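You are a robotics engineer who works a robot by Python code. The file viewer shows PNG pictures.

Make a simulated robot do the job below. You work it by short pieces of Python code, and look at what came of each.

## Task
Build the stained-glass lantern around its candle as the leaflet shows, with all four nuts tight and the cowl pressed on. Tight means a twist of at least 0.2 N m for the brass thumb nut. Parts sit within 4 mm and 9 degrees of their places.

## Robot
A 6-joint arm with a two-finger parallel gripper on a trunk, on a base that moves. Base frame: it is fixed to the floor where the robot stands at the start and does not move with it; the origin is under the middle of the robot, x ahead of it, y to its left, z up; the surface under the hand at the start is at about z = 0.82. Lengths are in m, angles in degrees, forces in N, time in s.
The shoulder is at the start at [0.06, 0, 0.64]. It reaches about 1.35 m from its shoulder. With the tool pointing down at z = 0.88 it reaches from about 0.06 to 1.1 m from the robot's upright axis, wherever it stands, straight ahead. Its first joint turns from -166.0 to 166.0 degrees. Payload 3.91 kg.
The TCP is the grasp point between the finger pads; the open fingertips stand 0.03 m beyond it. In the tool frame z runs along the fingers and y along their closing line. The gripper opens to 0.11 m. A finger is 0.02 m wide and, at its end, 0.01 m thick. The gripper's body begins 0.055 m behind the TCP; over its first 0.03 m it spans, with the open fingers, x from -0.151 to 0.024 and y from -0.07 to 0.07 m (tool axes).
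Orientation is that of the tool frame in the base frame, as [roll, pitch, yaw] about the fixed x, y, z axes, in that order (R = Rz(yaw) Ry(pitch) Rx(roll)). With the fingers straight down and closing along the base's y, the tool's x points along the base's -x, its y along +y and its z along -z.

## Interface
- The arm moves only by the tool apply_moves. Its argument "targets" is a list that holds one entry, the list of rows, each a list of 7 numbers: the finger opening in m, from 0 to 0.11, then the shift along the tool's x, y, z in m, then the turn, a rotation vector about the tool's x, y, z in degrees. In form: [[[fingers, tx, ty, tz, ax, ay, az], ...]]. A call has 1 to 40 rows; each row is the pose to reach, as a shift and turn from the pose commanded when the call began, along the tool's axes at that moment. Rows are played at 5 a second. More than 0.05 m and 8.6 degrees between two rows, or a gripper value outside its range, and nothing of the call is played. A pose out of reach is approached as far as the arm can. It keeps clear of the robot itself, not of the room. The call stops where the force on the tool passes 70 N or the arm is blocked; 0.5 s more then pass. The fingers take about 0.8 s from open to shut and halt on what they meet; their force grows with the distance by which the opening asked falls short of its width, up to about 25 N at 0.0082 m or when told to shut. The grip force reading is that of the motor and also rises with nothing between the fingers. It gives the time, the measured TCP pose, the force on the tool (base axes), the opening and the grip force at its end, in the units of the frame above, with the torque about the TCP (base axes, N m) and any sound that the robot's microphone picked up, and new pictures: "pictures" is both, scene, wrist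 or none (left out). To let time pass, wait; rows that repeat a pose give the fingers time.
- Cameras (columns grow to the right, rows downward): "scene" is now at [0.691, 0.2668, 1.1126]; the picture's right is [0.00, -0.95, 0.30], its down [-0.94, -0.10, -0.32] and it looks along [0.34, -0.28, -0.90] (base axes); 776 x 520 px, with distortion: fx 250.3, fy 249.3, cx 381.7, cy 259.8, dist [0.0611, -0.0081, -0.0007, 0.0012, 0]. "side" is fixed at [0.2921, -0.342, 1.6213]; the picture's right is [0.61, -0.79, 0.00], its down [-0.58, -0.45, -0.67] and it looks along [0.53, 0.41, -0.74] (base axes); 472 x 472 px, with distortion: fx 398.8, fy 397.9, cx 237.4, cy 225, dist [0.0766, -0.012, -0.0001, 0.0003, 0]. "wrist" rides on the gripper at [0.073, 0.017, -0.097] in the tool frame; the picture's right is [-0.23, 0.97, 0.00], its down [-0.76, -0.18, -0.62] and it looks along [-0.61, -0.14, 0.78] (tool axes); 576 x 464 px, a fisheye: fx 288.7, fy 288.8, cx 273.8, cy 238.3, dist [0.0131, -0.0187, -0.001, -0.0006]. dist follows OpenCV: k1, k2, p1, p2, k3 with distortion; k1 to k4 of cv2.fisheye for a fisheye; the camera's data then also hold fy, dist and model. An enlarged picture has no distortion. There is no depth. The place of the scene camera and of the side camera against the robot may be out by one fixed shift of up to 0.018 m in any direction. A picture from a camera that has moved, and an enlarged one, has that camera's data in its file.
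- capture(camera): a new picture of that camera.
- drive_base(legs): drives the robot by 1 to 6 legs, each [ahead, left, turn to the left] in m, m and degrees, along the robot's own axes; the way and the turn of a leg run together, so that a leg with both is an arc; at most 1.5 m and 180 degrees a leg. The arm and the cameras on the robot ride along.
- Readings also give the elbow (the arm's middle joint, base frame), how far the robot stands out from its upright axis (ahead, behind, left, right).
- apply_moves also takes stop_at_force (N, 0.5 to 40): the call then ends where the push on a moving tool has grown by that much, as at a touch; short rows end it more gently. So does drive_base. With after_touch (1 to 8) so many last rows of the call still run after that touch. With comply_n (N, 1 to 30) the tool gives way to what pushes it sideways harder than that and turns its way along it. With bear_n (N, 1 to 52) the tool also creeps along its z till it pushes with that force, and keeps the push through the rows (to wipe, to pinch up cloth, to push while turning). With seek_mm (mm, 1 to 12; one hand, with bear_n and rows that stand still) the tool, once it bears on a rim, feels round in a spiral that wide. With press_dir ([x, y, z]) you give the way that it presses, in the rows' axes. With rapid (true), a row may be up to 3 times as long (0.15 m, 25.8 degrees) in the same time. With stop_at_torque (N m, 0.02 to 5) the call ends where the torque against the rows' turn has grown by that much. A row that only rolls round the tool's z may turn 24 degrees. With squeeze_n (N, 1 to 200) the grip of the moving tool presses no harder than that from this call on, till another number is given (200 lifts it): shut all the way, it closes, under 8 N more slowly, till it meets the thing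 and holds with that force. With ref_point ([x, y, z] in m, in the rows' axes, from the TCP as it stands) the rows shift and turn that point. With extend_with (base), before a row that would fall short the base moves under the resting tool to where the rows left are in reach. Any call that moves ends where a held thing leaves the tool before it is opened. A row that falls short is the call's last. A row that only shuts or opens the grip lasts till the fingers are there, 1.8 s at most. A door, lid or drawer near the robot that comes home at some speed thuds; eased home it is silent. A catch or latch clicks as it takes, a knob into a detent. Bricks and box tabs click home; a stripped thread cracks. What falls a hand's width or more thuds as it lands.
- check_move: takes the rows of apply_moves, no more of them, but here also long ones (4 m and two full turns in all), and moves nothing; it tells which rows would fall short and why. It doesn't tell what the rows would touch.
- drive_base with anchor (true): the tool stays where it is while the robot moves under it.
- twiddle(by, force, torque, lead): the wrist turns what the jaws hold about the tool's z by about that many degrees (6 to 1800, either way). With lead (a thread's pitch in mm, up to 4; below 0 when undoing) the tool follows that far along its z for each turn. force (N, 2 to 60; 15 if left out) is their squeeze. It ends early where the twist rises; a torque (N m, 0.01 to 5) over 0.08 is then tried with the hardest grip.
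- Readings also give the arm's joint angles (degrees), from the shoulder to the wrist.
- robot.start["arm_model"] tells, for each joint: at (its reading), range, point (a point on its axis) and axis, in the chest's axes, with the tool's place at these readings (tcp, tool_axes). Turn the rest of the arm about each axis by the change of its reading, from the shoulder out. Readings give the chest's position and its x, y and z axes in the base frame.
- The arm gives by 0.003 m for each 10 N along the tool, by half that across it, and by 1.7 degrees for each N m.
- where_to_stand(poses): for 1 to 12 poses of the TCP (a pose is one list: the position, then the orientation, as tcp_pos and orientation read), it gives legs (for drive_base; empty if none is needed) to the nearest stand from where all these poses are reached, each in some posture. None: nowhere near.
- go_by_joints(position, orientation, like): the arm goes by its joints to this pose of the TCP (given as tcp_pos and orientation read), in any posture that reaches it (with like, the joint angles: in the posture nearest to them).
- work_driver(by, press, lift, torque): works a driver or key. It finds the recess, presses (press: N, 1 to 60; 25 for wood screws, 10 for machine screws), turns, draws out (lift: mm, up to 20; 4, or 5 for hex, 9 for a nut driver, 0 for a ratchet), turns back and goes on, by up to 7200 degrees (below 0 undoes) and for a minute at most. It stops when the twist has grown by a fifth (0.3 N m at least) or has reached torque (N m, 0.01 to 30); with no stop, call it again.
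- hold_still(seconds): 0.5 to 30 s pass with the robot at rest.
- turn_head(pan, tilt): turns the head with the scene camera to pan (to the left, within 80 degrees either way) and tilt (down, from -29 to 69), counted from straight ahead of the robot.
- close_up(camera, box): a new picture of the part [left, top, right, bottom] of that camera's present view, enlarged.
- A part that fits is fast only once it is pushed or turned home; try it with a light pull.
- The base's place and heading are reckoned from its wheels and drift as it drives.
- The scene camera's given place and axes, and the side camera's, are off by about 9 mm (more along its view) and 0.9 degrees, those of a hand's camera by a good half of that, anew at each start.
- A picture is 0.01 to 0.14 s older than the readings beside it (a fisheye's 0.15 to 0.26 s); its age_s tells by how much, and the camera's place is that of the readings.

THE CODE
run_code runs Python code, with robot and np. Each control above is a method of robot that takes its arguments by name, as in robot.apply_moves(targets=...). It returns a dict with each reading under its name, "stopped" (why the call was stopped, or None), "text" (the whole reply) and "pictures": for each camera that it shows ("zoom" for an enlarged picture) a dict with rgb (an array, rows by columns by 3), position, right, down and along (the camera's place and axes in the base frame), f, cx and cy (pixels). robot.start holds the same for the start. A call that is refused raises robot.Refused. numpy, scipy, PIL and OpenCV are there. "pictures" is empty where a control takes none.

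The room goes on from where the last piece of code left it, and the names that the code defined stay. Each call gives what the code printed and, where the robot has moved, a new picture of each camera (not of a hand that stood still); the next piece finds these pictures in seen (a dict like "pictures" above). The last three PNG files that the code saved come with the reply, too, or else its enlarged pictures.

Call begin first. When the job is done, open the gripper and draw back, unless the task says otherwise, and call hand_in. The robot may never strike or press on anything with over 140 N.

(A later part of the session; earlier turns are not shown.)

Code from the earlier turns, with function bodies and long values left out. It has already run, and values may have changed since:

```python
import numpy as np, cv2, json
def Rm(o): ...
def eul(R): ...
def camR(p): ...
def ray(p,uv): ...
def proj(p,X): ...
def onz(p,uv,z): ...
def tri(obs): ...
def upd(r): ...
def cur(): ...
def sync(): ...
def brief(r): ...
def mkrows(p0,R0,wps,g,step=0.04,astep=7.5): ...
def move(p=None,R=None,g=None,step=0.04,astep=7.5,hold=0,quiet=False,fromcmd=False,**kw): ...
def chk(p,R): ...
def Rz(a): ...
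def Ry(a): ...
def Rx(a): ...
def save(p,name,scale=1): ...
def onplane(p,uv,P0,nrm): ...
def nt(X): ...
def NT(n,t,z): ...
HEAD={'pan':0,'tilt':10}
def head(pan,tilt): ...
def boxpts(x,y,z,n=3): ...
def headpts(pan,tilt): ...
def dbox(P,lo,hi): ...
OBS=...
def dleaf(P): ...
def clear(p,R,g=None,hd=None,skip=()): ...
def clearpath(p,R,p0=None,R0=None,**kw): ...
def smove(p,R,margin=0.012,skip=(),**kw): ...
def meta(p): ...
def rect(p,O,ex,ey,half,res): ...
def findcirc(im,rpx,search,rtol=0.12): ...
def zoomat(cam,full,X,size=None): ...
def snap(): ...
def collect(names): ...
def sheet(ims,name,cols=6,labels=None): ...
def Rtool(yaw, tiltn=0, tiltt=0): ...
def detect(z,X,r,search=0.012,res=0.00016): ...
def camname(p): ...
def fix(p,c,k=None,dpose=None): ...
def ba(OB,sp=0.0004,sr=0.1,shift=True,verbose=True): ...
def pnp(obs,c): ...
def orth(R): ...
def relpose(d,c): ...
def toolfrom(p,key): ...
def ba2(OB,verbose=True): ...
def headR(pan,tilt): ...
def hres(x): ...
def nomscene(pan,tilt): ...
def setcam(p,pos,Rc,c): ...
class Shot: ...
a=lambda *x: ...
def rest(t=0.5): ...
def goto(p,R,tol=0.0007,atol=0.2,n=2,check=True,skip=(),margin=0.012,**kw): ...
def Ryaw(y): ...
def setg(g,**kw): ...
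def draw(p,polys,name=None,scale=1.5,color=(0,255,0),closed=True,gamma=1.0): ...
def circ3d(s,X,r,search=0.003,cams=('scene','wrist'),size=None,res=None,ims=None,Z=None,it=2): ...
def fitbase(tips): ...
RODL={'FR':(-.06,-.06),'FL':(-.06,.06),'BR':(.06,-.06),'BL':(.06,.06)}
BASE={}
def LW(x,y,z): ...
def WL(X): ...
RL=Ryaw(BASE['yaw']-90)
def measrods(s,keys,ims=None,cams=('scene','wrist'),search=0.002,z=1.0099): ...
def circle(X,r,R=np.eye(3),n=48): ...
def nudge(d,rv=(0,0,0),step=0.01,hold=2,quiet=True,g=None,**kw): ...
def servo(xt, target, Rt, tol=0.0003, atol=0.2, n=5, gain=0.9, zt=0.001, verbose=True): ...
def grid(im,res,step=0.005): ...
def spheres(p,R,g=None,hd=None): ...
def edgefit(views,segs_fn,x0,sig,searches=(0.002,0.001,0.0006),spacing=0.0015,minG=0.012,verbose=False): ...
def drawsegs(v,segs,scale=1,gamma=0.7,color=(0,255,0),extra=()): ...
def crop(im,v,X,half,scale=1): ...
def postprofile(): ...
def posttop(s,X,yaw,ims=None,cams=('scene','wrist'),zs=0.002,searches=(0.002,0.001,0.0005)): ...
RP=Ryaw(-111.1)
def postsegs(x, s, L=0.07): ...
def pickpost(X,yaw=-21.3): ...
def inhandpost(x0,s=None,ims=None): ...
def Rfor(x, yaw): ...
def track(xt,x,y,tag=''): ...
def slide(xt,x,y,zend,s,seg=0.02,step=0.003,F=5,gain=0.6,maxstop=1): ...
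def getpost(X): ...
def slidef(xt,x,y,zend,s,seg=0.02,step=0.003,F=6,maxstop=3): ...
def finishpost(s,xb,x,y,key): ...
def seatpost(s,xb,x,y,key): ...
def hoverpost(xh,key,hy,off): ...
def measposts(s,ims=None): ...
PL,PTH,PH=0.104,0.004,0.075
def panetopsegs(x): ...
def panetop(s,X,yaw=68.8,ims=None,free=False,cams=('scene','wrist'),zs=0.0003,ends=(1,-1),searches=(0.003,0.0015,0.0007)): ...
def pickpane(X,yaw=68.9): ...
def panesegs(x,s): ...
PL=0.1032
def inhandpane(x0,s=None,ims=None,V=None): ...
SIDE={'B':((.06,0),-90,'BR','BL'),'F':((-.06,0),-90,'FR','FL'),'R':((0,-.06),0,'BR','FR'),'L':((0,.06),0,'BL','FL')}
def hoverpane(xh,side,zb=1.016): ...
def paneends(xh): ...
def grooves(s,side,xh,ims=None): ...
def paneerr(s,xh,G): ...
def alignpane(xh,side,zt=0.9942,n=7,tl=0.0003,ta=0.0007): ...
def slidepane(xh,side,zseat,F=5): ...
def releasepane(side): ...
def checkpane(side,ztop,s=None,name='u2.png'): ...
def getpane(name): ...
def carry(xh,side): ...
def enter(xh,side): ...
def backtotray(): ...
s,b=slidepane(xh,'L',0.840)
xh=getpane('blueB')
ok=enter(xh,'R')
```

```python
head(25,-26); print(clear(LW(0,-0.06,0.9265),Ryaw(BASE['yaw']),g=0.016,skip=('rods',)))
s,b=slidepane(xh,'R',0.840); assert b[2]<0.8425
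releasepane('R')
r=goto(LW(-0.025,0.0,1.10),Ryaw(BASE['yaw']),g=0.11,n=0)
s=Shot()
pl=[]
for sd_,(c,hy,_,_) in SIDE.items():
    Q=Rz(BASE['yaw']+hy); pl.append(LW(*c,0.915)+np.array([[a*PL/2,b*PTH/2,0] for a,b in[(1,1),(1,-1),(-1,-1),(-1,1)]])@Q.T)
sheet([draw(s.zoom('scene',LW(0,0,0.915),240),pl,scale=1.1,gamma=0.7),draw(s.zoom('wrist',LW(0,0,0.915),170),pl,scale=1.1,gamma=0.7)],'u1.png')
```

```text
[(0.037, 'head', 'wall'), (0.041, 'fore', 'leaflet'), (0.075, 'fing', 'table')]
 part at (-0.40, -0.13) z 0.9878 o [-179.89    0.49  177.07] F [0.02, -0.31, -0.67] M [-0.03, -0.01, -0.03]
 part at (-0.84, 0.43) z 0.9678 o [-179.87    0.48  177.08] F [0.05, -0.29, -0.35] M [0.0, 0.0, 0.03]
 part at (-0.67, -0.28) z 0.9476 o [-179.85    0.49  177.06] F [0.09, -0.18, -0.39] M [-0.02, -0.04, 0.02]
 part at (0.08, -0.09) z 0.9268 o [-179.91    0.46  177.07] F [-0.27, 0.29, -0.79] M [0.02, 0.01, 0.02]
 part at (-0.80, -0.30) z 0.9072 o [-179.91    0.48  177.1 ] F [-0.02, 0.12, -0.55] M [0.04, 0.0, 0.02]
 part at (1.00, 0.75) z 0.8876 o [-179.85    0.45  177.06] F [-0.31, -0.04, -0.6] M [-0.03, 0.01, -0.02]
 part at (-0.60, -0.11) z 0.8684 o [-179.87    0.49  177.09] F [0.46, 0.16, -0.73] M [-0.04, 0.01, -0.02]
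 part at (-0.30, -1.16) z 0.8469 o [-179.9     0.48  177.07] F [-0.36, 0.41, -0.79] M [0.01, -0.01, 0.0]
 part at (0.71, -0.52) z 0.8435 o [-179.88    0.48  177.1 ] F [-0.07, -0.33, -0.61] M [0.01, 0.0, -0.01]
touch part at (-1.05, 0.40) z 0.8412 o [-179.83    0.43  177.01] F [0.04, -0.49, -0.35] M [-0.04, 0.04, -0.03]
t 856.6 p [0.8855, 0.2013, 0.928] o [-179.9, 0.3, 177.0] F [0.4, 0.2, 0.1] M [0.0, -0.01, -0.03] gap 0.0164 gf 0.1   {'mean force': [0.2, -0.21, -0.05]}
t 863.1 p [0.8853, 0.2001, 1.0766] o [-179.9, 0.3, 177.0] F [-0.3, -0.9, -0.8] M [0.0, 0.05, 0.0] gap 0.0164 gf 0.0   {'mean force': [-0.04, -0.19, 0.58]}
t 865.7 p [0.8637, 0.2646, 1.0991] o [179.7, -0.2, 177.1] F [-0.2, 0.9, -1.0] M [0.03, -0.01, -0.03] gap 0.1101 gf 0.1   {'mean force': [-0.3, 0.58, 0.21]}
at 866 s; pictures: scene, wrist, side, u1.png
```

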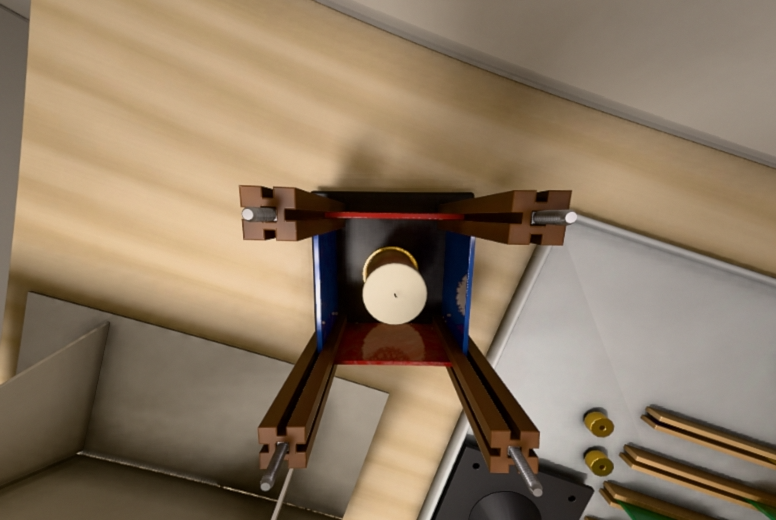

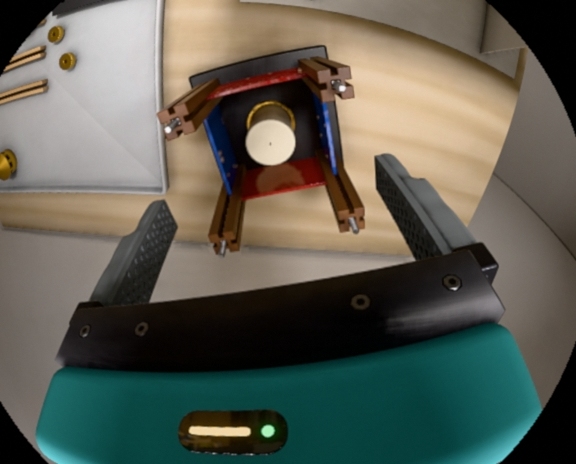

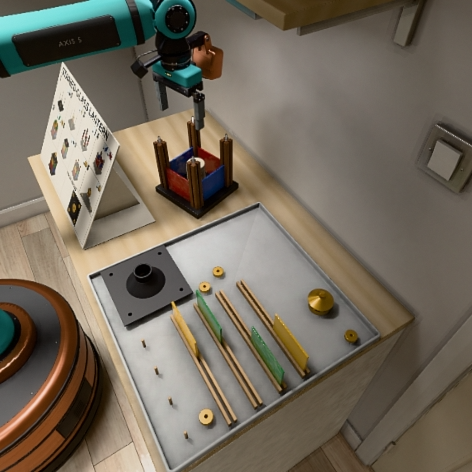

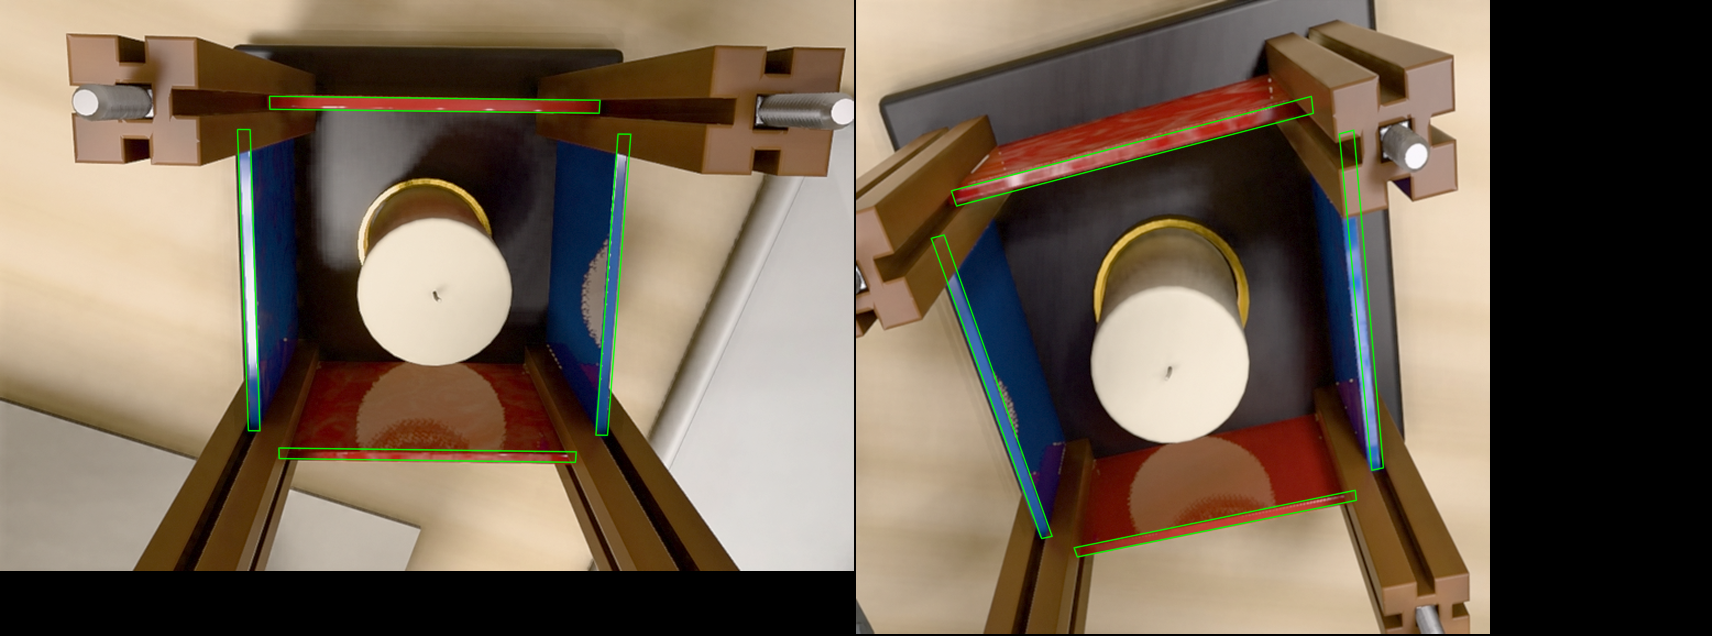

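```python
def releasepane(side):
    setg(0.016); p,R=cur()
    r=nudge([0,0,1.075-p[2]],step=0.02,stop_at_force=4,quiet=False); assert not r['stopped']
    if HEAD['tilt']!=10: head(0,10)
backtotray()
xh=getpane('greenA'); carry(xh,'L'); ok=enter(xh,'L'); print(ok)
save(np.zeros((4,4,3),np.uint8),'s.png')
assert ok
s,b=slidepane(xh,'L',0.9152); assert b[2]<0.918
releasepane('L')
```

```text
t 872.7 p [0.592, -0.0114, 1.0092] o [-180.0, 0.2, 68.6] F [0.6, -0.3, -0.5] M [0.03, -0.03, 0.01] gap 0.1101 gf 0.0   {'mean force': [-0.41, 0.03, -0.65]}
top [ 0.5801 -0.0481  0.9    69.2801  0.1032  0.004 ] 0.16406706246823685 179
t 875.0 p [0.5805, -0.0487, 0.942] o [179.9, -0.1, 69.2] F [-0.8, 0.7, -0.5] M [-0.02, 0.03, 0.03] gap 0.0245 gf 0.0   {'mean force': [-0.06, 0.35, -0.03]}
check [ 0.5795 -0.0476  0.8995 68.9441  0.1032  0.004 ] 0.062123292147609574 43
  servo [-1.65 -0.68 -2.24] [ 0.34 -0.1   0.11]
  servo [-0.5  -1.32 -0.14] [ 0.36 -0.09  0.11]
  servo [-0.72  0.96  0.59] [-0.21  0.05  0.09]
  servo [0.52 0.4  0.33] [-0.22  0.04  0.09]
t 882.7 p [0.5793, -0.0485, 0.9116] o [179.9, -0.3, 69.2] F [-0.6, -0.9, 0.0] M [0.0, 0.01, -0.01] gap 0.0031 gf 24.7   {'mean force': [-0.39, 0.02, 0.1]}
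grasp bottom [0.     0.0005 0.0869] top [0.0004 0.0004 0.0119]
t 887.2 p [0.5807, -0.048, 1.0926] o [179.9, -0.3, 69.2] F [0.6, 0.1, -0.9] M [0.01, -0.01, 0.01] gap 0.0031 gf 25.0   {'mean force': [-0.31, 0.85, 0.22]}
inhand [-0.0208  0.0635 85.0592] [ 0.071  -0.3935 -0.4901] 0.0436876162121482 164
t 893.9 p [0.8809, 0.0909, 1.1118] o [179.9, -0.4, 176.7] F [-0.5, 0.3, -0.7] M [0.02, 0.01, -0.02] gap 0.0031 gf 24.7   {'mean force': [0.0, -0.25, -0.24]}
t 897.6 p [0.8935, 0.3214, 1.1046] o [179.7, -0.6, 176.8] F [0.0, -0.7, -0.3] M [0.03, 0.01, 0.02] gap 0.0031 gf 24.8   {'mean force': [-0.02, 0.23, -0.58]}
t 900.2 p [0.8932, 0.3205, 1.083] o [179.8, -0.5, 176.7] F [0.5, -0.5, -1.4] M [-0.01, 0.04, 0.01] gap 0.0031 gf 25.3   {'mean force': [-0.18, -0.08, -1.06]}
   BL post off [0.41 0.56] yaw -0.61 e 0.06 115
   FL post off [ 0.14 -0.7 ] yaw 0.38 e 0.04 115
   need: along -0.80 (-0.92 -0.67)  lateral 1.06 -0.19  z 0.9963 0.9965 F [-0.03, 0.17, -0.96]
   BL post off [-0.25  0.13] yaw -0.84 e 0.04 114
   FL post off [-0.46 -1.29] yaw 0.37 e 0.02 112
   need: along -0.12 (-0.23 -0.02)  lateral 0.51 -0.08  z 0.9947 0.9951 F [0.13, 0.03, -0.6]
   BL post off [-0.25  0.15] yaw -0.85 e 0.04 114
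   FL post off [-0.48 -1.07] yaw 0.37 e 0.03 114
   need: along -0.12 (-0.24 -0.00)  lateral 0.52 0.14  z 0.9947 0.9951 F [0.52, 0.07, -0.4]
   BL post off [-0.25  0.06] yaw -0.77 e 0.04 115
   FL post off [-0.44 -1.21] yaw 0.41 e 0.03 112
   need: along -0.14 (-0.23 -0.04)  lateral -0.61 -0.06  z 0.9943 0.9947 F [0.14, 0.02, -1.08]
   BL post off [-0.26  0.08] yaw -0.77 e 0.04 116
   FL post off [-0.45 -1.19] yaw 0.40 e 0.03 112
   need: along -0.13 (-0.23 -0.03)  lateral -0.63 -0.08  z 0.9943 0.9947 F [-0.13, 0.26, -0.86]
   BL post off [-0.42  0.08] yaw -0.86 e 0.02 111
   FL post off [-0.58 -1.1 ] yaw 0.39 e 0.03 114
   need: along -0.17 (-0.25 -0.10)  lateral 0.19 -0.16  z 0.9937 0.9943 F [0.23, 0.04, -0.68]
t 909.8 p [0.895, 0.321, 1.0737] o [179.9, -0.7, 177.1] F [0.1, -0.3, -0.1] M [0.0, 0.0, 0.0] gap 0.0031 gf 24.9   {'mean force': [0.23, -0.3, -0.69]}
   BL post off [0.53 0.61] yaw -0.70 e 0.05 117
   FL post off [ 0.23 -0.66] yaw 0.40 e 0.04 112
   need: along 0.55 (0.40 0.70)  lateral 0.51 0.13  z 0.9868 0.9873 F [-0.43, -0.21, -0.92]
True
 part at (0.81, -0.20) z 0.9871 o [179.89  -0.67 177.11] F [0.07, 0.42, -0.56] M [-0.02, 0.03, -0.02]
 part at (1.02, -0.56) z 0.9664 o [179.88  -0.64 177.1 ] F [0.35, -0.1, -0.69] M [0.01, -0.01, -0.01]
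 part at (-1.22, -0.54) z 0.9475 o [179.9   -0.67 177.09] F [0.13, -0.03, -0.83] M [-0.01, 0.0, 0.02]
 part at (0.65, 0.18) z 0.9265 o [179.9   -0.66 177.1 ] F [-0.36, 0.01, -0.78] M [-0.01, 0.01, 0.02]
 part at (-0.41, -0.12) z 0.9180 o [179.91  -0.66 177.08] F [-0.5, -0.06, -0.67] M [0.0, 0.01, 0.0]
touch part at (0.34, -0.16) z 0.9149 o [179.88  -0.34 177.1 ] F [0.27, -0.3, 0.74] M [0.0, -0.13, 0.0]
t 924.6 p [0.8944, 0.3202, 1.0019] o [179.8, -0.4, 177.1] F [-0.3, 0.4, 0.0] M [0.01, 0.02, 0.0] gap 0.0162 gf 0.1   {'mean force': [0.12, 0.02, -0.04]}
t 928.1 p [0.8933, 0.3198, 1.0746] o [179.8, -0.4, 177.1] F [-0.1, 0.0, -0.1] M [0.03, 0.01, 0.04] gap 0.0162 gf 0.1   {'mean force': [-0.37, 0.15, 0.09]}
at 928 s; pictures: scene, wrist, side, u2.png, u1.png
```

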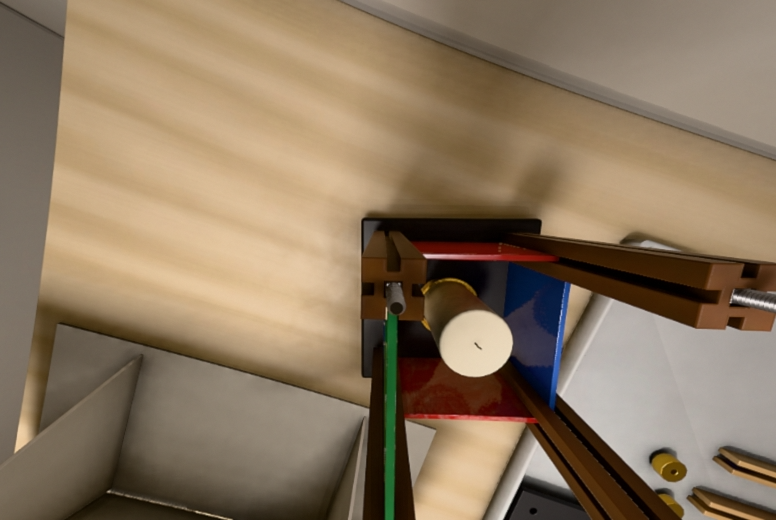

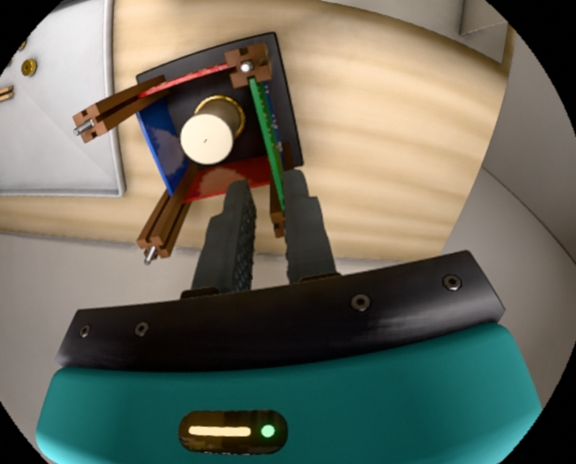

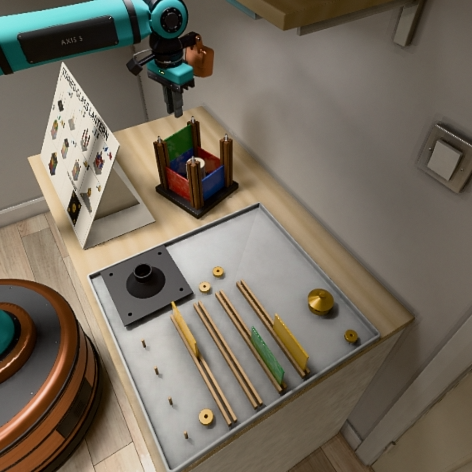

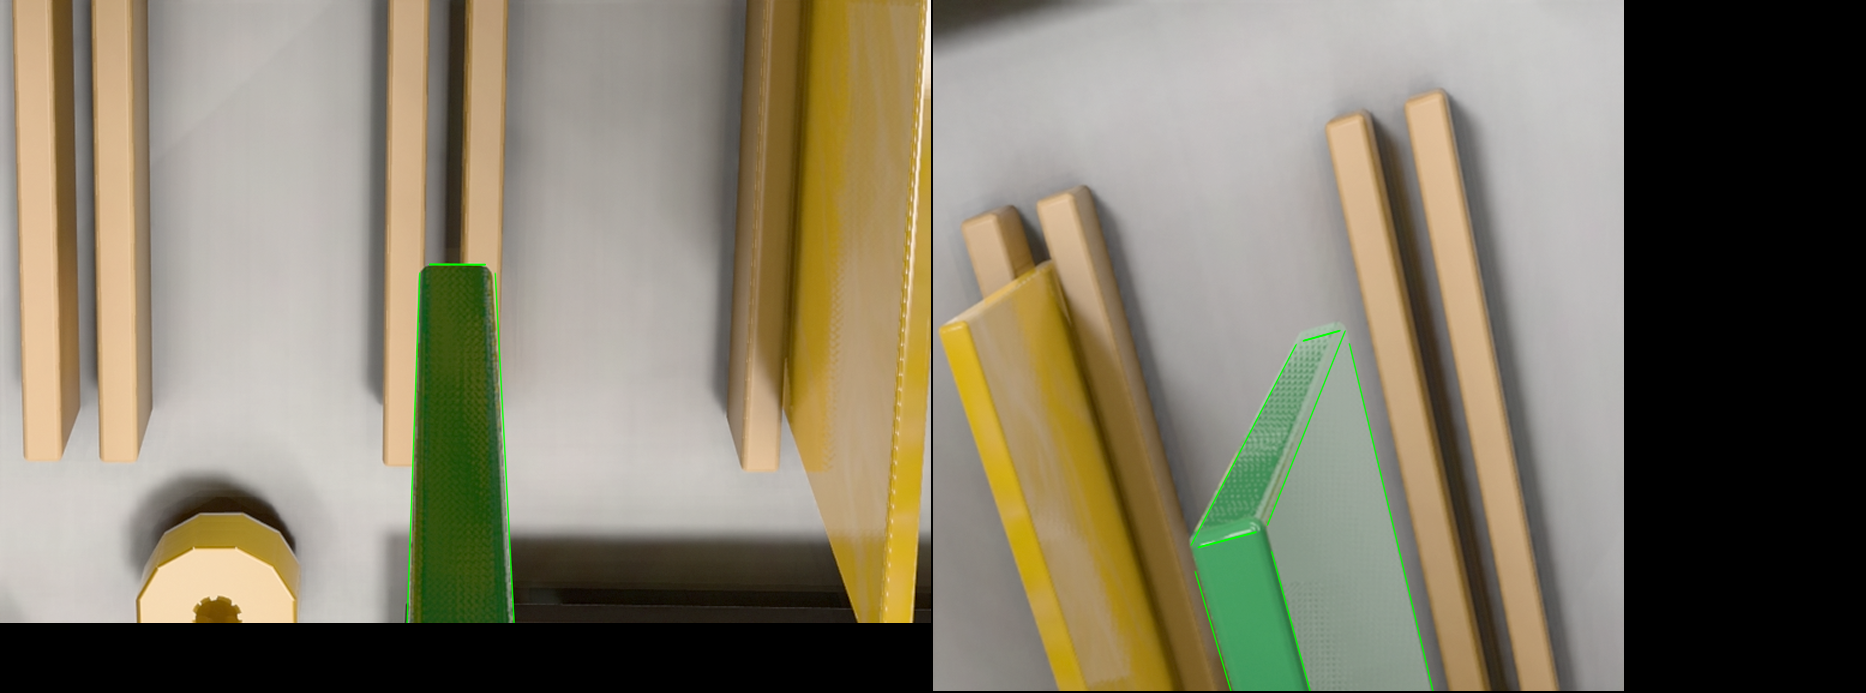

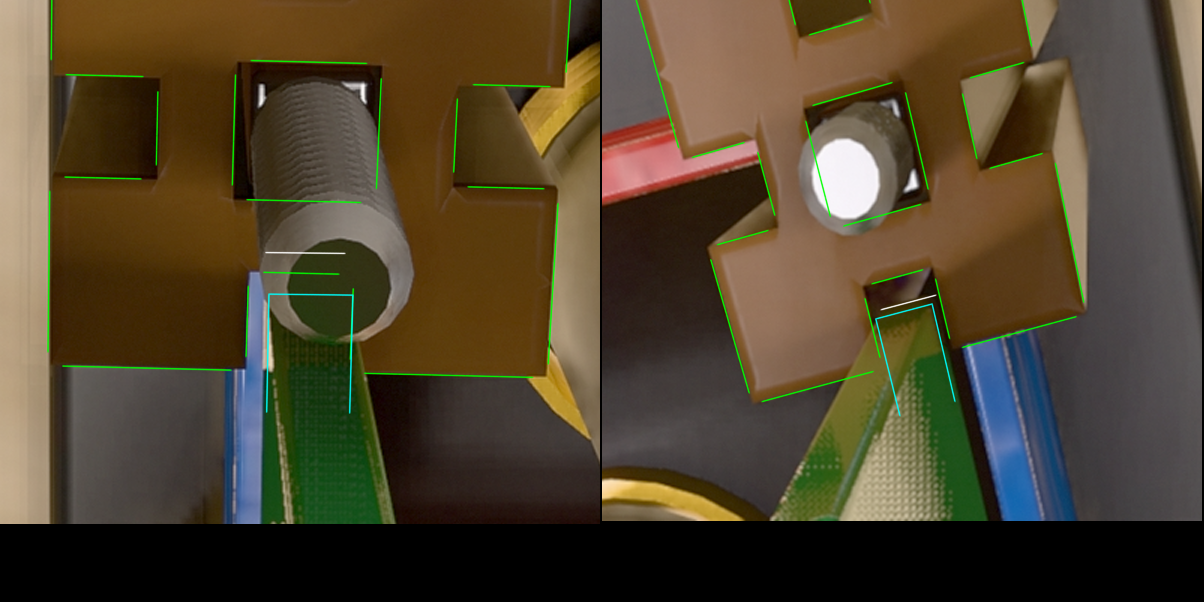

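```python
def dopane(name,side):
    backtotray()
    xh=getpane(name); carry(xh,side); ok=enter(xh,side); print(ok)
    save(np.zeros((4,4,3),np.uint8),'s.png'); save(np.zeros((4,4,3),np.uint8),'u2.png')
    globals()['xh']=xh
    assert ok
    s,b=slidepane(xh,side,0.9152); assert b[2]<0.918
    releasepane(side)
dopane('greenB','R')
```

```text
t 935.6 p [0.5987, -0.1484, 1.0102] o [180.0, -0.1, 69.1] F [-0.2, 0.0, -0.2] M [-0.01, 0.02, 0.01] gap 0.11 gf 0.0   {'mean force': [-0.31, -0.58, -0.21]}
top [ 0.5847 -0.1892  0.8997 68.876   0.1032  0.004 ] 0.07744140887607237 171
t 938.2 p [0.5844, -0.19, 0.9436] o [-179.7, 0.2, 69.0] F [0.0, -0.2, 0.7] M [-0.01, -0.03, -0.03] gap 0.0236 gf 0.1   {'mean force': [-0.13, -0.25, 0.03]}
check [ 0.5842 -0.1887  0.8995 68.8109  0.1032  0.004 ] 0.068751094378998 43
  servo [ 1.1  -0.5  -1.79] [ 0.23  0.06 -0.23]
  servo [ 0.62 -0.46 -0.46] [ 0.21  0.09 -0.24]
  servo [-0.44  0.51 -0.62] [ 0.21  0.09 -0.23]
t 944.5 p [0.586, -0.1891, 0.9112] o [179.9, 0.1, 68.6] F [-0.2, 0.6, 2.2] M [0.0, 0.01, 0.0] gap 0.0032 gf 25.2   {'mean force': [-0.34, -0.12, 1.07]}
grasp bottom [ 0.0005 -0.0005  0.0874] top [ 0.0003 -0.0005  0.0124]
t 949.1 p [0.5849, -0.1902, 1.0921] o [179.8, 0.1, 68.6] F [0.1, -0.7, -1.8] M [-0.01, -0.02, 0.03] gap 0.0032 gf 24.6   {'mean force': [0.44, 0.27, -0.05]}
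inhand [ 0.8929  0.0148 86.295 ] [ 0.1119  0.1059 -0.5473] 0.06688795861223353 160
t 955.8 p [0.8803, 0.091, 1.1086] o [179.9, 0.5, 176.7] F [0.4, -0.6, -0.2] M [-0.05, 0.0, 0.01] gap 0.0032 gf 25.1   {'mean force': [0.04, -0.41, -0.28]}
t 959.0 p [0.8888, 0.1999, 1.1048] o [179.8, -0.2, 176.3] F [0.4, -0.5, -0.6] M [-0.01, 0.01, -0.03] gap 0.0032 gf 25.2   {'mean force': [0.11, -0.31, -1.19]}
t 961.5 p [0.888, 0.2001, 1.0817] o [179.8, 0.0, 176.6] F [0.1, 1.1, -0.9] M [-0.01, 0.0, 0.01] gap 0.0032 gf 25.3   {'mean force': [0.04, -0.35, -0.99]}
   BR post off [-0.54  0.38] yaw -0.43 e 0.10 117
   FR post off [-0.29 -0.51] yaw 1.67 e 0.08 113
   need: along 1.52 (1.65 1.39)  lateral 0.65 0.03  z 0.9954 0.9954 F [-0.06, 0.0, -0.57]
   BR post off [-1.05  0.5 ] yaw -0.55 e 0.03 117
   FR post off [-0.52 -0.43] yaw 1.67 e 0.03 113
   need: along 0.43 (0.70 0.17)  lateral 0.30 -0.40  z 0.9954 0.9955 F [-0.23, -0.21, -1.06]
   BR post off [-0.39  0.37] yaw -0.53 e 0.08 117
   FR post off [-0.08 -0.63] yaw 1.69 e 0.08 115
   need: along -0.82 (-0.67 -0.96)  lateral -0.29 -0.10  z 0.9931 0.9932 F [-0.07, 0.22, -0.66]
   BR post off [-0.6   0.85] yaw -0.54 e 0.07 118
   FR post off [-0.17 -0.14] yaw 1.68 e 0.05 116
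   need: along 0.12 (0.33 -0.08)  lateral -0.49 -0.30  z 0.9949 0.9950 F [-0.33, -0.01, -0.75]
   BR post off [-0.53  0.2 ] yaw -0.49 e 0.07 116
   FR post off [-0.13 -0.81] yaw 1.68 e 0.06 114
   need: along -0.02 (0.18 -0.22)  lateral 0.37 0.58  z 0.9943 0.9944 F [0.02, 0.12, -0.84]
   BR post off [-0.27  0.53] yaw -0.47 e 0.05 117
   FR post off [ 0.2  -0.48] yaw 1.71 e 0.04 113
   need: along 0.88 (1.11 0.65)  lateral 0.16 0.38  z 0.9939 0.9940 F [0.29, 0.29, -0.68]
   BR post off [-0.59  0.39] yaw -0.55 e 0.06 118
   FR post off [-0.15 -0.57] yaw 1.68 e 0.04 114
   need: along -0.26 (-0.05 -0.48)  lateral 0.05 0.24  z 0.9943 0.9944 F [0.12, 0.23, -0.88]
t 972.4 p [0.8861, 0.2001, 1.0743] o [179.8, 0.1, 177.0] F [0.0, -0.8, -0.1] M [-0.04, -0.01, -0.05] gap 0.0032 gf 25.2   {'mean force': [-0.22, -0.3, -0.64]}
   BR post off [-0.66  0.02] yaw -0.57 e 0.06 116
   FR post off [-0.26 -0.85] yaw 1.60 e 0.05 113
   need: along -0.46 (-0.27 -0.66)  lateral -0.55 -0.41  z 0.9872 0.9872 F [0.17, -0.73, -0.5]
True
 part at (-0.92, 0.25) z 0.9871 o [179.88   0.07 177.01] F [-0.32, -0.66, -0.39] M [-0.04, 0.0, -0.04]
 part at (-0.57, 0.16) z 0.9680 o [179.8    0.06 177.04] F [0.43, 0.08, -0.78] M [-0.01, 0.03, 0.01]
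 part at (-0.22, -0.25) z 0.9476 o [179.8    0.07 177.06] F [-0.05, -0.18, -1.23] M [-0.01, 0.01, -0.03]
 part at (-0.14, 0.81) z 0.9274 o [179.88   0.06 177.03] F [-0.2, -0.39, -0.39] M [-0.08, 0.02, -0.04]
 part at (-0.72, 0.70) z 0.9182 o [179.77   0.05 177.11] F [0.16, -0.32, -0.61] M [-0.02, -0.01, 0.01]
touch part at (-0.14, 0.76) z 0.9160 o [179.76   0.04 177.1 ] F [0.12, -0.04, -0.42] M [0.01, 0.02, -0.01]
t 986.3 p [0.8884, 0.2015, 1.003] o [179.6, 0.0, 177.1] F [0.5, 0.0, -1.1] M [0.01, -0.01, 0.01] gap 0.0163 gf 0.1   {'mean force': [-0.15, -0.05, -0.23]}
t 989.9 p [0.8872, 0.1998, 1.0744] o [179.6, 0.0, 177.1] F [0.5, -0.9, 0.5] M [-0.04, 0.04, -0.03] gap 0.0163 gf 0.0   {'mean force': [-0.1, -0.29, 0.16]}
at 990 s; pictures: scene, wrist, side, u1.png
```

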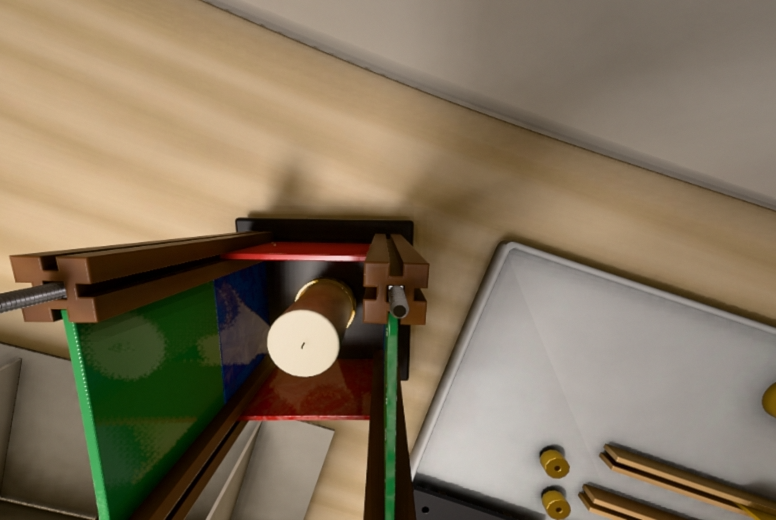

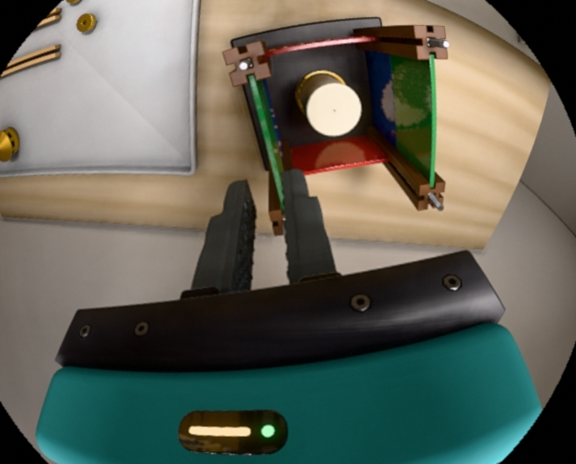

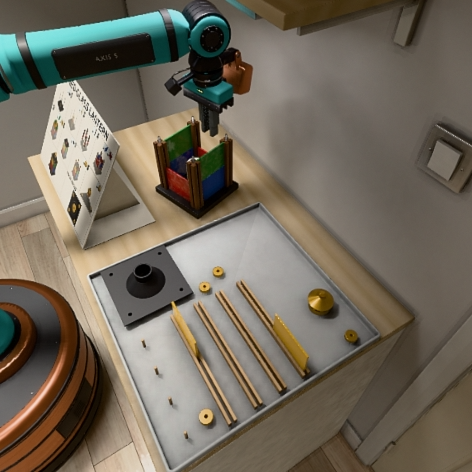

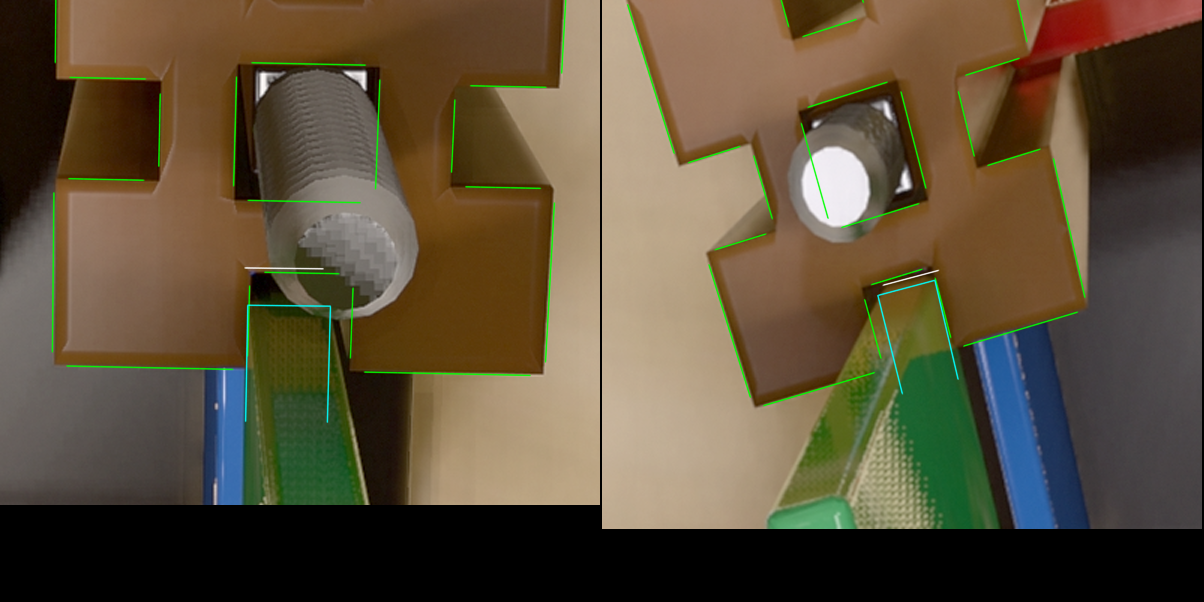

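```python
dopane('yellowA','B')
```

```text
t 996.7 p [0.543, 0.0102, 1.0091] o [-179.9, 0.2, 69.0] F [0.3, 0.1, -0.7] M [-0.01, 0.0, 0.01] gap 0.1096 gf 0.0   {'mean force': [-1.09, -0.24, -0.54]}
top [ 0.5289 -0.0277  0.8997 69.217   0.1032  0.004 ] 0.20985487190443974 180
t 998.9 p [0.5277, -0.0278, 0.9416] o [179.8, 0.0, 69.4] F [-0.3, -0.2, -0.2] M [-0.01, -0.01, -0.03] gap 0.0242 gf 0.0   {'mean force': [0.22, 0.03, 0.39]}
check [ 0.5286 -0.0274  0.8995 68.8665  0.1032  0.004 ] 0.07241953998718624 43
  servo [-0.8  -1.16 -2.92] [ 0.29 -0.62 -0.26]
  servo [ 0.01 -0.34 -0.72] [-0.11 -0.01  0.22]
t 1004.0 p [0.5293, -0.0273, 0.9118] o [180.0, -0.2, 68.9] F [0.7, 0.5, 1.8] M [-0.04, 0.01, -0.03] gap 0.0032 gf 24.7   {'mean force': [-0.21, -0.04, 1.1]}
grasp bottom [-0.0005  0.0003  0.0877] top [-0.0004  0.0002  0.0127]
t 1008.5 p [0.53, -0.0263, 1.0934] o [180.0, -0.2, 69.0] F [-0.9, 1.3, -0.7] M [-0.02, -0.01, 0.02] gap 0.0032 gf 24.9   {'mean force': [-0.12, 0.16, 0.38]}
inhand [-0.3679 -0.0086 86.9731] [ 0.0619  0.0588 -0.6255] 0.06001255103952963 139
t 1013.5 p [0.9124, 0.0883, 1.1109] o [180.0, 0.1, 86.5] F [0.1, -0.1, -0.2] M [0.0, 0.01, -0.02] gap 0.0032 gf 24.7   {'mean force': [0.01, -0.11, -0.42]}
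t 1018.1 p [0.9496, 0.2574, 1.1051] o [180.0, 0.1, 86.5] F [-0.4, 0.1, -0.4] M [-0.01, -0.02, -0.01] gap 0.0032 gf 25.0   {'mean force': [0.06, -0.17, -0.44]}
t 1020.6 p [0.9486, 0.2587, 1.0817] o [180.0, 0.1, 86.5] F [0.6, -0.1, -0.1] M [0.0, -0.01, -0.02] gap 0.0032 gf 24.9   {'mean force': [0.28, -0.33, -0.64]}
   BR post off [-0.04  0.16] yaw -1.06 e 0.07 116
   BL post off [-0.19  0.21] yaw -0.74 e 0.03 112
   need: along -0.11 (-0.14 -0.09)  lateral 0.95 0.68  z 0.9952 0.9950 F [-0.07, -0.11, -0.89]
   BR post off [0.41 0.15] yaw -1.09 e 0.04 115
   BL post off [0.21 0.03] yaw -0.80 e 0.02 113
   need: along 0.51 (0.57 0.45)  lateral -0.05 -0.40  z 0.9952 0.9950 F [0.07, 0.31, -0.85]
   BR post off [-0.03 -0.02] yaw -1.09 e 0.06 114
   BL post off [-0.2  -0.02] yaw -0.75 e 0.02 112
   need: along -0.42 (-0.42 -0.42)  lateral -0.01 -0.34  z 0.9950 0.9949 F [-0.2, 0.12, -0.23]
   BR post off [-0.11  0.37] yaw -1.14 e 0.05 115
   BL post off [-0.25  0.23] yaw -0.75 e 0.02 113
   need: along 0.11 (0.18 0.04)  lateral 1.01 0.69  z 0.9947 0.9945 F [-0.22, 0.1, -1.15]
   BR post off [-0.02  0.07] yaw -1.10 e 0.05 115
   BL post off [-0.15  0.06] yaw -0.76 e 0.02 113
   need: along -0.40 (-0.39 -0.41)  lateral 0.00 -0.31  z 0.9939 0.9937 F [0.1, 0.16, -0.81]
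   BR post off [0.16 0.03] yaw -1.12 e 0.04 115
   BL post off [-0.01 -0.12] yaw -0.80 e 0.02 110
   need: along 0.17 (0.25 0.09)  lateral 0.01 -0.35  z 0.9947 0.9946 F [-0.27, 0.47, -0.85]
   BR post off [0.1  0.63] yaw -1.11 e 0.05 113
   BL post off [-0.13 -0.01] yaw -0.78 e 0.02 99
   need: along -0.66 (-0.35 -0.97)  lateral -0.88 -0.35  z 0.9950 0.9949 F [0.39, 0.38, -0.92]
   BR post off [-0.12  0.08] yaw -1.18 e 0.06 116
   BL post off [-0.21  0.04] yaw -0.79 e 0.02 114
   need: along 0.64 (0.66 0.63)  lateral 0.06 0.63  z 0.9938 0.9937 F [-0.25, -0.45, -0.62]
t 1033.0 p [0.9479, 0.2574, 1.0741] o [179.6, 0.0, 87.0] F [-0.1, -0.7, -0.8] M [0.02, 0.03, -0.01] gap 0.0032 gf 24.7   {'mean force': [0.25, 0.14, -0.72]}
   BR post off [-0.35 -0.22] yaw -1.18 e 0.06 117
   BL post off [-0.48 -0.05] yaw -0.77 e 0.03 114
   need: along 0.45 (0.37 0.54)  lateral 0.10 0.66  z 0.9869 0.9868 F [-0.1, -0.02, -1.13]
True
 part at (-0.74, -0.60) z 0.9868 o [179.69   0.12  87.  ] F [-0.12, -0.31, -0.84] M [-0.02, -0.03, 0.0]
 part at (0.12, -0.86) z 0.9668 o [179.7    0.09  87.  ] F [0.06, 0.11, -0.8] M [0.01, 0.01, 0.01]
 part at (0.53, 1.03) z 0.9464 o [179.69   0.09  86.99] F [-0.09, 0.3, -1.08] M [-0.03, 0.0, -0.03]
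 part at (-0.03, -0.86) z 0.9273 o [179.68   0.12  87.  ] F [-0.17, 0.17, -0.63] M [0.03, -0.02, 0.04]
 part at (0.04, -0.65) z 0.9180 o [179.65   0.03  86.99] F [-0.08, 0.93, -0.45] M [0.05, 0.02, -0.02]
touch part at (-0.79, 0.33) z 0.9151 o [179.67  -0.01  87.04] F [0.01, 0.86, 1.22] M [0.14, -0.01, 0.01]
t 1047.0 p [0.9475, 0.2585, 1.0025] o [179.7, 0.2, 86.7] F [-0.6, 0.0, 0.5] M [0.02, 0.01, 0.02] gap 0.0164 gf 0.1   {'mean force': [0.04, 0.04, 0.13]}
t 1050.5 p [0.9493, 0.2581, 1.0743] o [179.7, 0.2, 86.7] F [-0.4, -0.3, -0.1] M [0.02, -0.04, 0.02] gap 0.0164 gf 0.2   {'mean force': [0.3, -0.17, 0.22]}
at 1051 s; pictures: scene, wrist, side, u1.png
```

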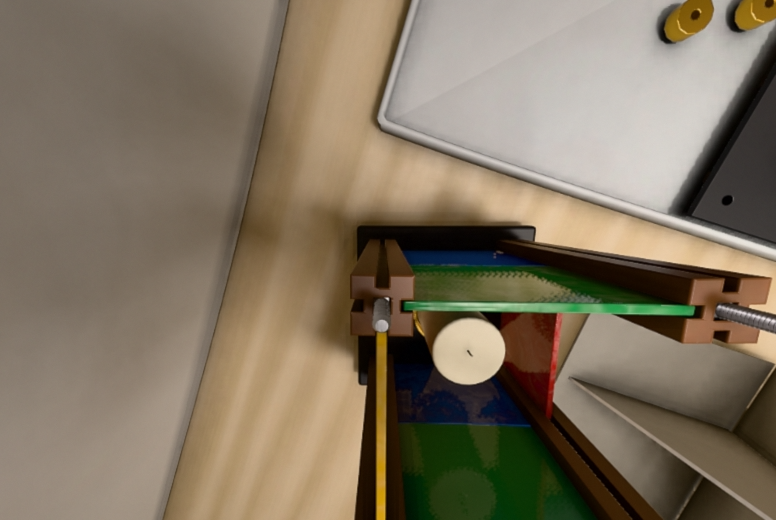

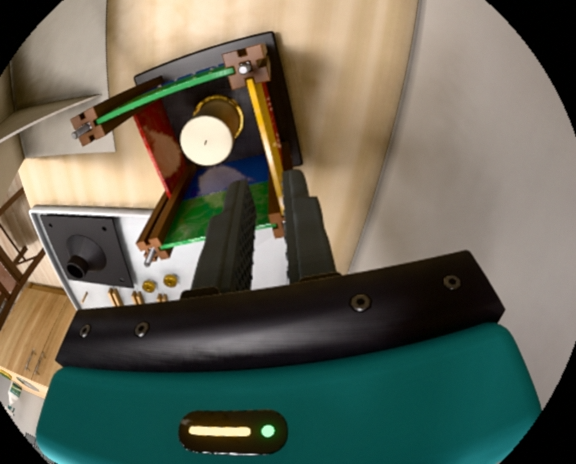

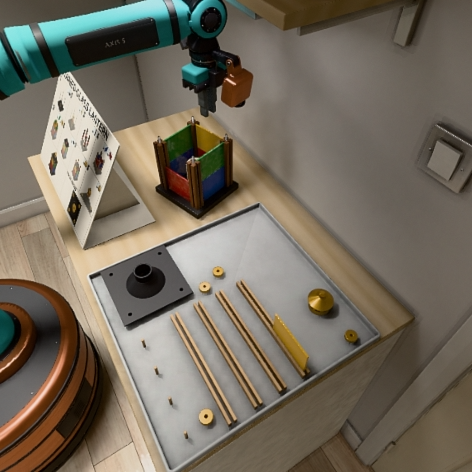

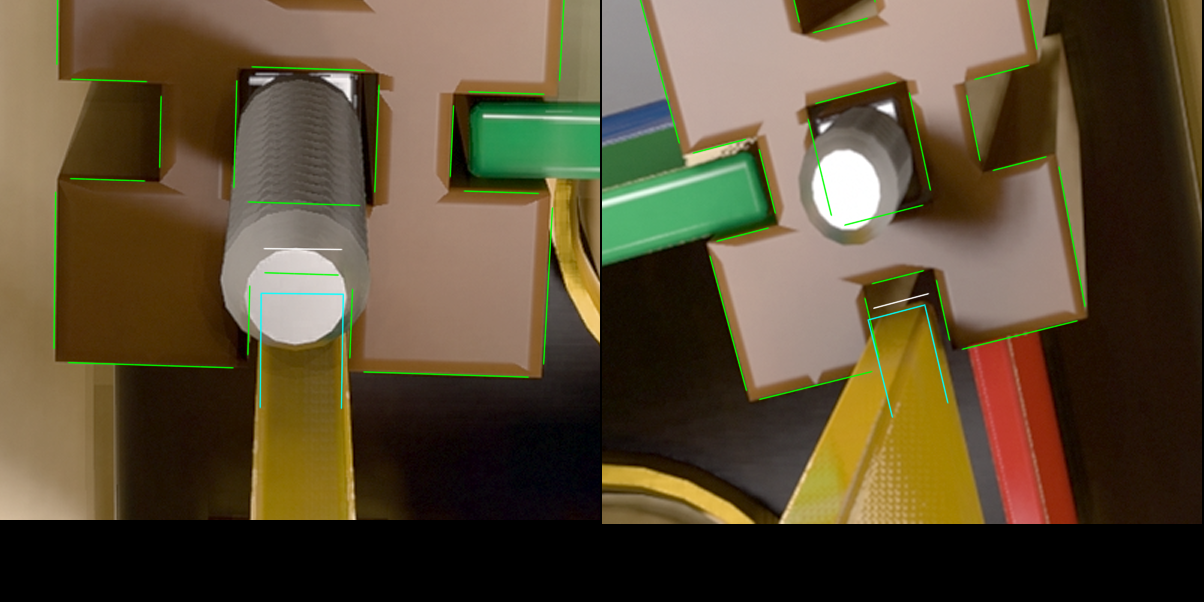

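```python
dopane('yellowB','F')
r=goto(LW(0,0.03,1.10),RL,g=0.11,n=0)
s=Shot(); t_=measrods(s,RODL); print(fitbase(t_),BASE)
pl=[]
for sd_,(c,hy,_,_) in SIDE.items():
    Q=Rz(BASE['yaw']+hy); pl.append(LW(*c,0.990)+np.array([[a*PL/2,b*PTH/2,0] for a,b in[(1,1),(1,-1),(-1,-1),(-1,1)]])@Q.T)
sheet([draw(s.zoom('scene',LW(0,0,0.99),340),pl,scale=1.3,gamma=0.7),draw(s.zoom('wrist',LW(0,0,0.99),230),pl,scale=1.3,gamma=0.7)][:1],'u1.png')
draw(s.zoom('wrist',LW(0,0,0.99),230),pl,'u2.png',scale=1.5,gamma=0.7)
```

```text
t 1056.2 p [0.6486, -0.1678, 1.0083] o [-179.7, 0.2, 68.7] F [0.0, -0.7, -0.3] M [-0.01, -0.01, 0.04] gap 0.1101 gf 0.0   {'mean force': [-0.09, -0.53, 0.33]}
top [ 0.6359 -0.209   0.8999 68.8381  0.1032  0.004 ] 0.066373866826634 151
t 1058.4 p [0.6357, -0.2101, 0.9423] o [180.0, -0.1, 68.8] F [1.1, 0.0, -0.5] M [0.01, 0.03, 0.03] gap 0.0246 gf 0.0   {'mean force': [0.18, -0.09, 0.14]}
check [ 0.6348 -0.209   0.8995 68.8802  0.1032  0.004 ] 0.09354834914699625 42
  servo [ 0.54  2.44 -0.86] [-0.02 -0.03  0.08]
  servo [-0.13  0.52 -0.93] [-0.05  0.01  0.06]
t 1063.4 p [0.6356, -0.2093, 0.9124] o [179.6, -0.1, 68.6] F [-0.7, 0.1, -0.4] M [0.03, 0.01, 0.02] gap 0.0035 gf 25.2   {'mean force': [-0.23, 0.25, -0.13]}
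grasp bottom [ 0.0003 -0.0005  0.0879] top [ 0.0005 -0.      0.0129]
t 1067.9 p [0.6364, -0.2079, 1.0923] o [179.5, -0.1, 68.6] F [-1.0, 0.0, -1.0] M [-0.04, -0.01, -0.01] gap 0.0035 gf 24.5   {'mean force': [-0.37, 0.49, 0.52]}
inhand [ 0.4523 -0.0362 87.3724] [ 0.0857 -0.1673 -0.6015] 0.06379070148940898 162
t 1073.0 p [0.8503, 0.093, 1.1099] o [179.6, -0.3, 86.2] F [0.1, -0.4, -0.4] M [0.03, 0.0, 0.01] gap 0.0035 gf 25.4   {'mean force': [0.3, 0.22, -1.17]}
t 1077.6 p [0.8284, 0.2616, 1.1052] o [-179.8, -0.1, 86.6] F [-0.9, 0.6, -0.4] M [-0.02, 0.0, 0.02] gap 0.0035 gf 25.0   {'mean force': [0.2, 0.14, -1.13]}
t 1080.3 p [0.8302, 0.2636, 1.0859] o [-179.8, -0.1, 86.6] F [0.9, 0.5, -1.1] M [-0.02, -0.01, 0.02] gap 0.0035 gf 24.3   {'mean force': [0.05, 0.06, -0.82]}
   FR post off [0.25 0.52] yaw 2.01 e 0.05 118
   FL post off [-0.58  0.01] yaw 0.38 e 0.02 112
   need: along -0.16 (0.09 -0.42)  lateral -0.03 -0.22  z 0.9975 0.9974 F [0.48, -0.02, -1.07]
   FR post off [0.2  0.39] yaw 1.92 e 0.06 116
   FL post off [-0.55  0.02] yaw 0.37 e 0.04 111
   need: along 0.05 (0.23 -0.13)  lateral 0.08 -0.11  z 0.9946 0.9946 F [-0.31, 0.1, -0.47]
t 1084.9 p [0.8296, 0.2634, 1.0735] o [-179.8, -0.1, 86.6] F [-0.4, -0.3, -1.0] M [-0.03, 0.01, 0.02] gap 0.0035 gf 24.8   {'mean force': [-0.02, 0.16, -0.96]}
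   FR post off [0.32 0.2 ] yaw 2.01 e 0.07 117
   FL post off [-0.49  0.  ] yaw 0.42 e 0.06 110
   need: along -0.13 (-0.04 -0.23)  lateral 0.48 0.33  z 0.9864 0.9863 F [0.25, -0.62, -0.8]
True
 part at (-0.64, 0.25) z 0.9863 o [-179.69   -0.12   86.65] F [0.03, -0.3, -0.91] M [0.0, 0.01, 0.0]
 part at (-1.11, 0.94) z 0.9667 o [-179.69   -0.11   86.61] F [0.11, 0.1, -0.65] M [-0.01, -0.01, -0.02]
 part at (1.04, 0.01) z 0.9471 o [-179.92   -0.27   86.39] F [-2.67, 0.3, 0.12] M [0.07, 0.1, 0.11]
 part at (0.44, 0.93) z 0.9284 o [179.89  -0.12  86.1 ] F [0.17, 0.25, -0.6] M [-0.01, -0.02, -0.05]
 part at (0.33, -0.21) z 0.9163 o [179.9   -0.13  86.22] F [-0.52, 0.43, -0.97] M [0.01, 0.01, 0.04]
touch part at (0.61, -0.21) z 0.9151 o [179.9   -0.06  86.17] F [-0.5, 1.06, 0.79] M [-0.07, 0.03, -0.01]
t 1098.7 p [0.8311, 0.2632, 1.0027] o [179.9, -0.1, 86.2] F [0.4, 0.6, -0.1] M [0.01, -0.03, 0.0] gap 0.0163 gf 0.1   {'mean force': [0.06, 0.25, 0.44]}
t 1102.1 p [0.8309, 0.2607, 1.0768] o [179.9, -0.1, 86.2] F [-1.1, 0.4, 0.0] M [0.01, 0.0, -0.01] gap 0.0163 gf 0.1   {'mean force': [-0.24, 0.05, -0.16]}
t 1103.2 p [0.8888, 0.2923, 1.0985] o [-179.9, 0.1, 87.3] F [-0.3, -0.2, -0.3] M [0.02, 0.02, 0.07] gap 0.1097 gf 0.0   {'mean force': [0.1, 0.33, 0.43]}
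FR off mm [-0.07 -0.16  0.18] e 0.36 r 1.95
FL off mm [ 0.03 -0.2   0.42] e 0.37 r 1.98
BR off mm [-0.32  0.02  0.88] e 0.22 r 1.96
BL off mm [-0.18 -0.34  0.47] e 0.34 r 1.97
(array([0.8893, 0.2606]), np.float64(-2.9438923320969366), array([0.0929, 0.1521, 0.2653, 0.1601])) {'c': array([0.8894, 0.2608]), 'yaw': -2.92}
at 1104 s; pictures: scene, wrist, side, u1.png, u2.png
```

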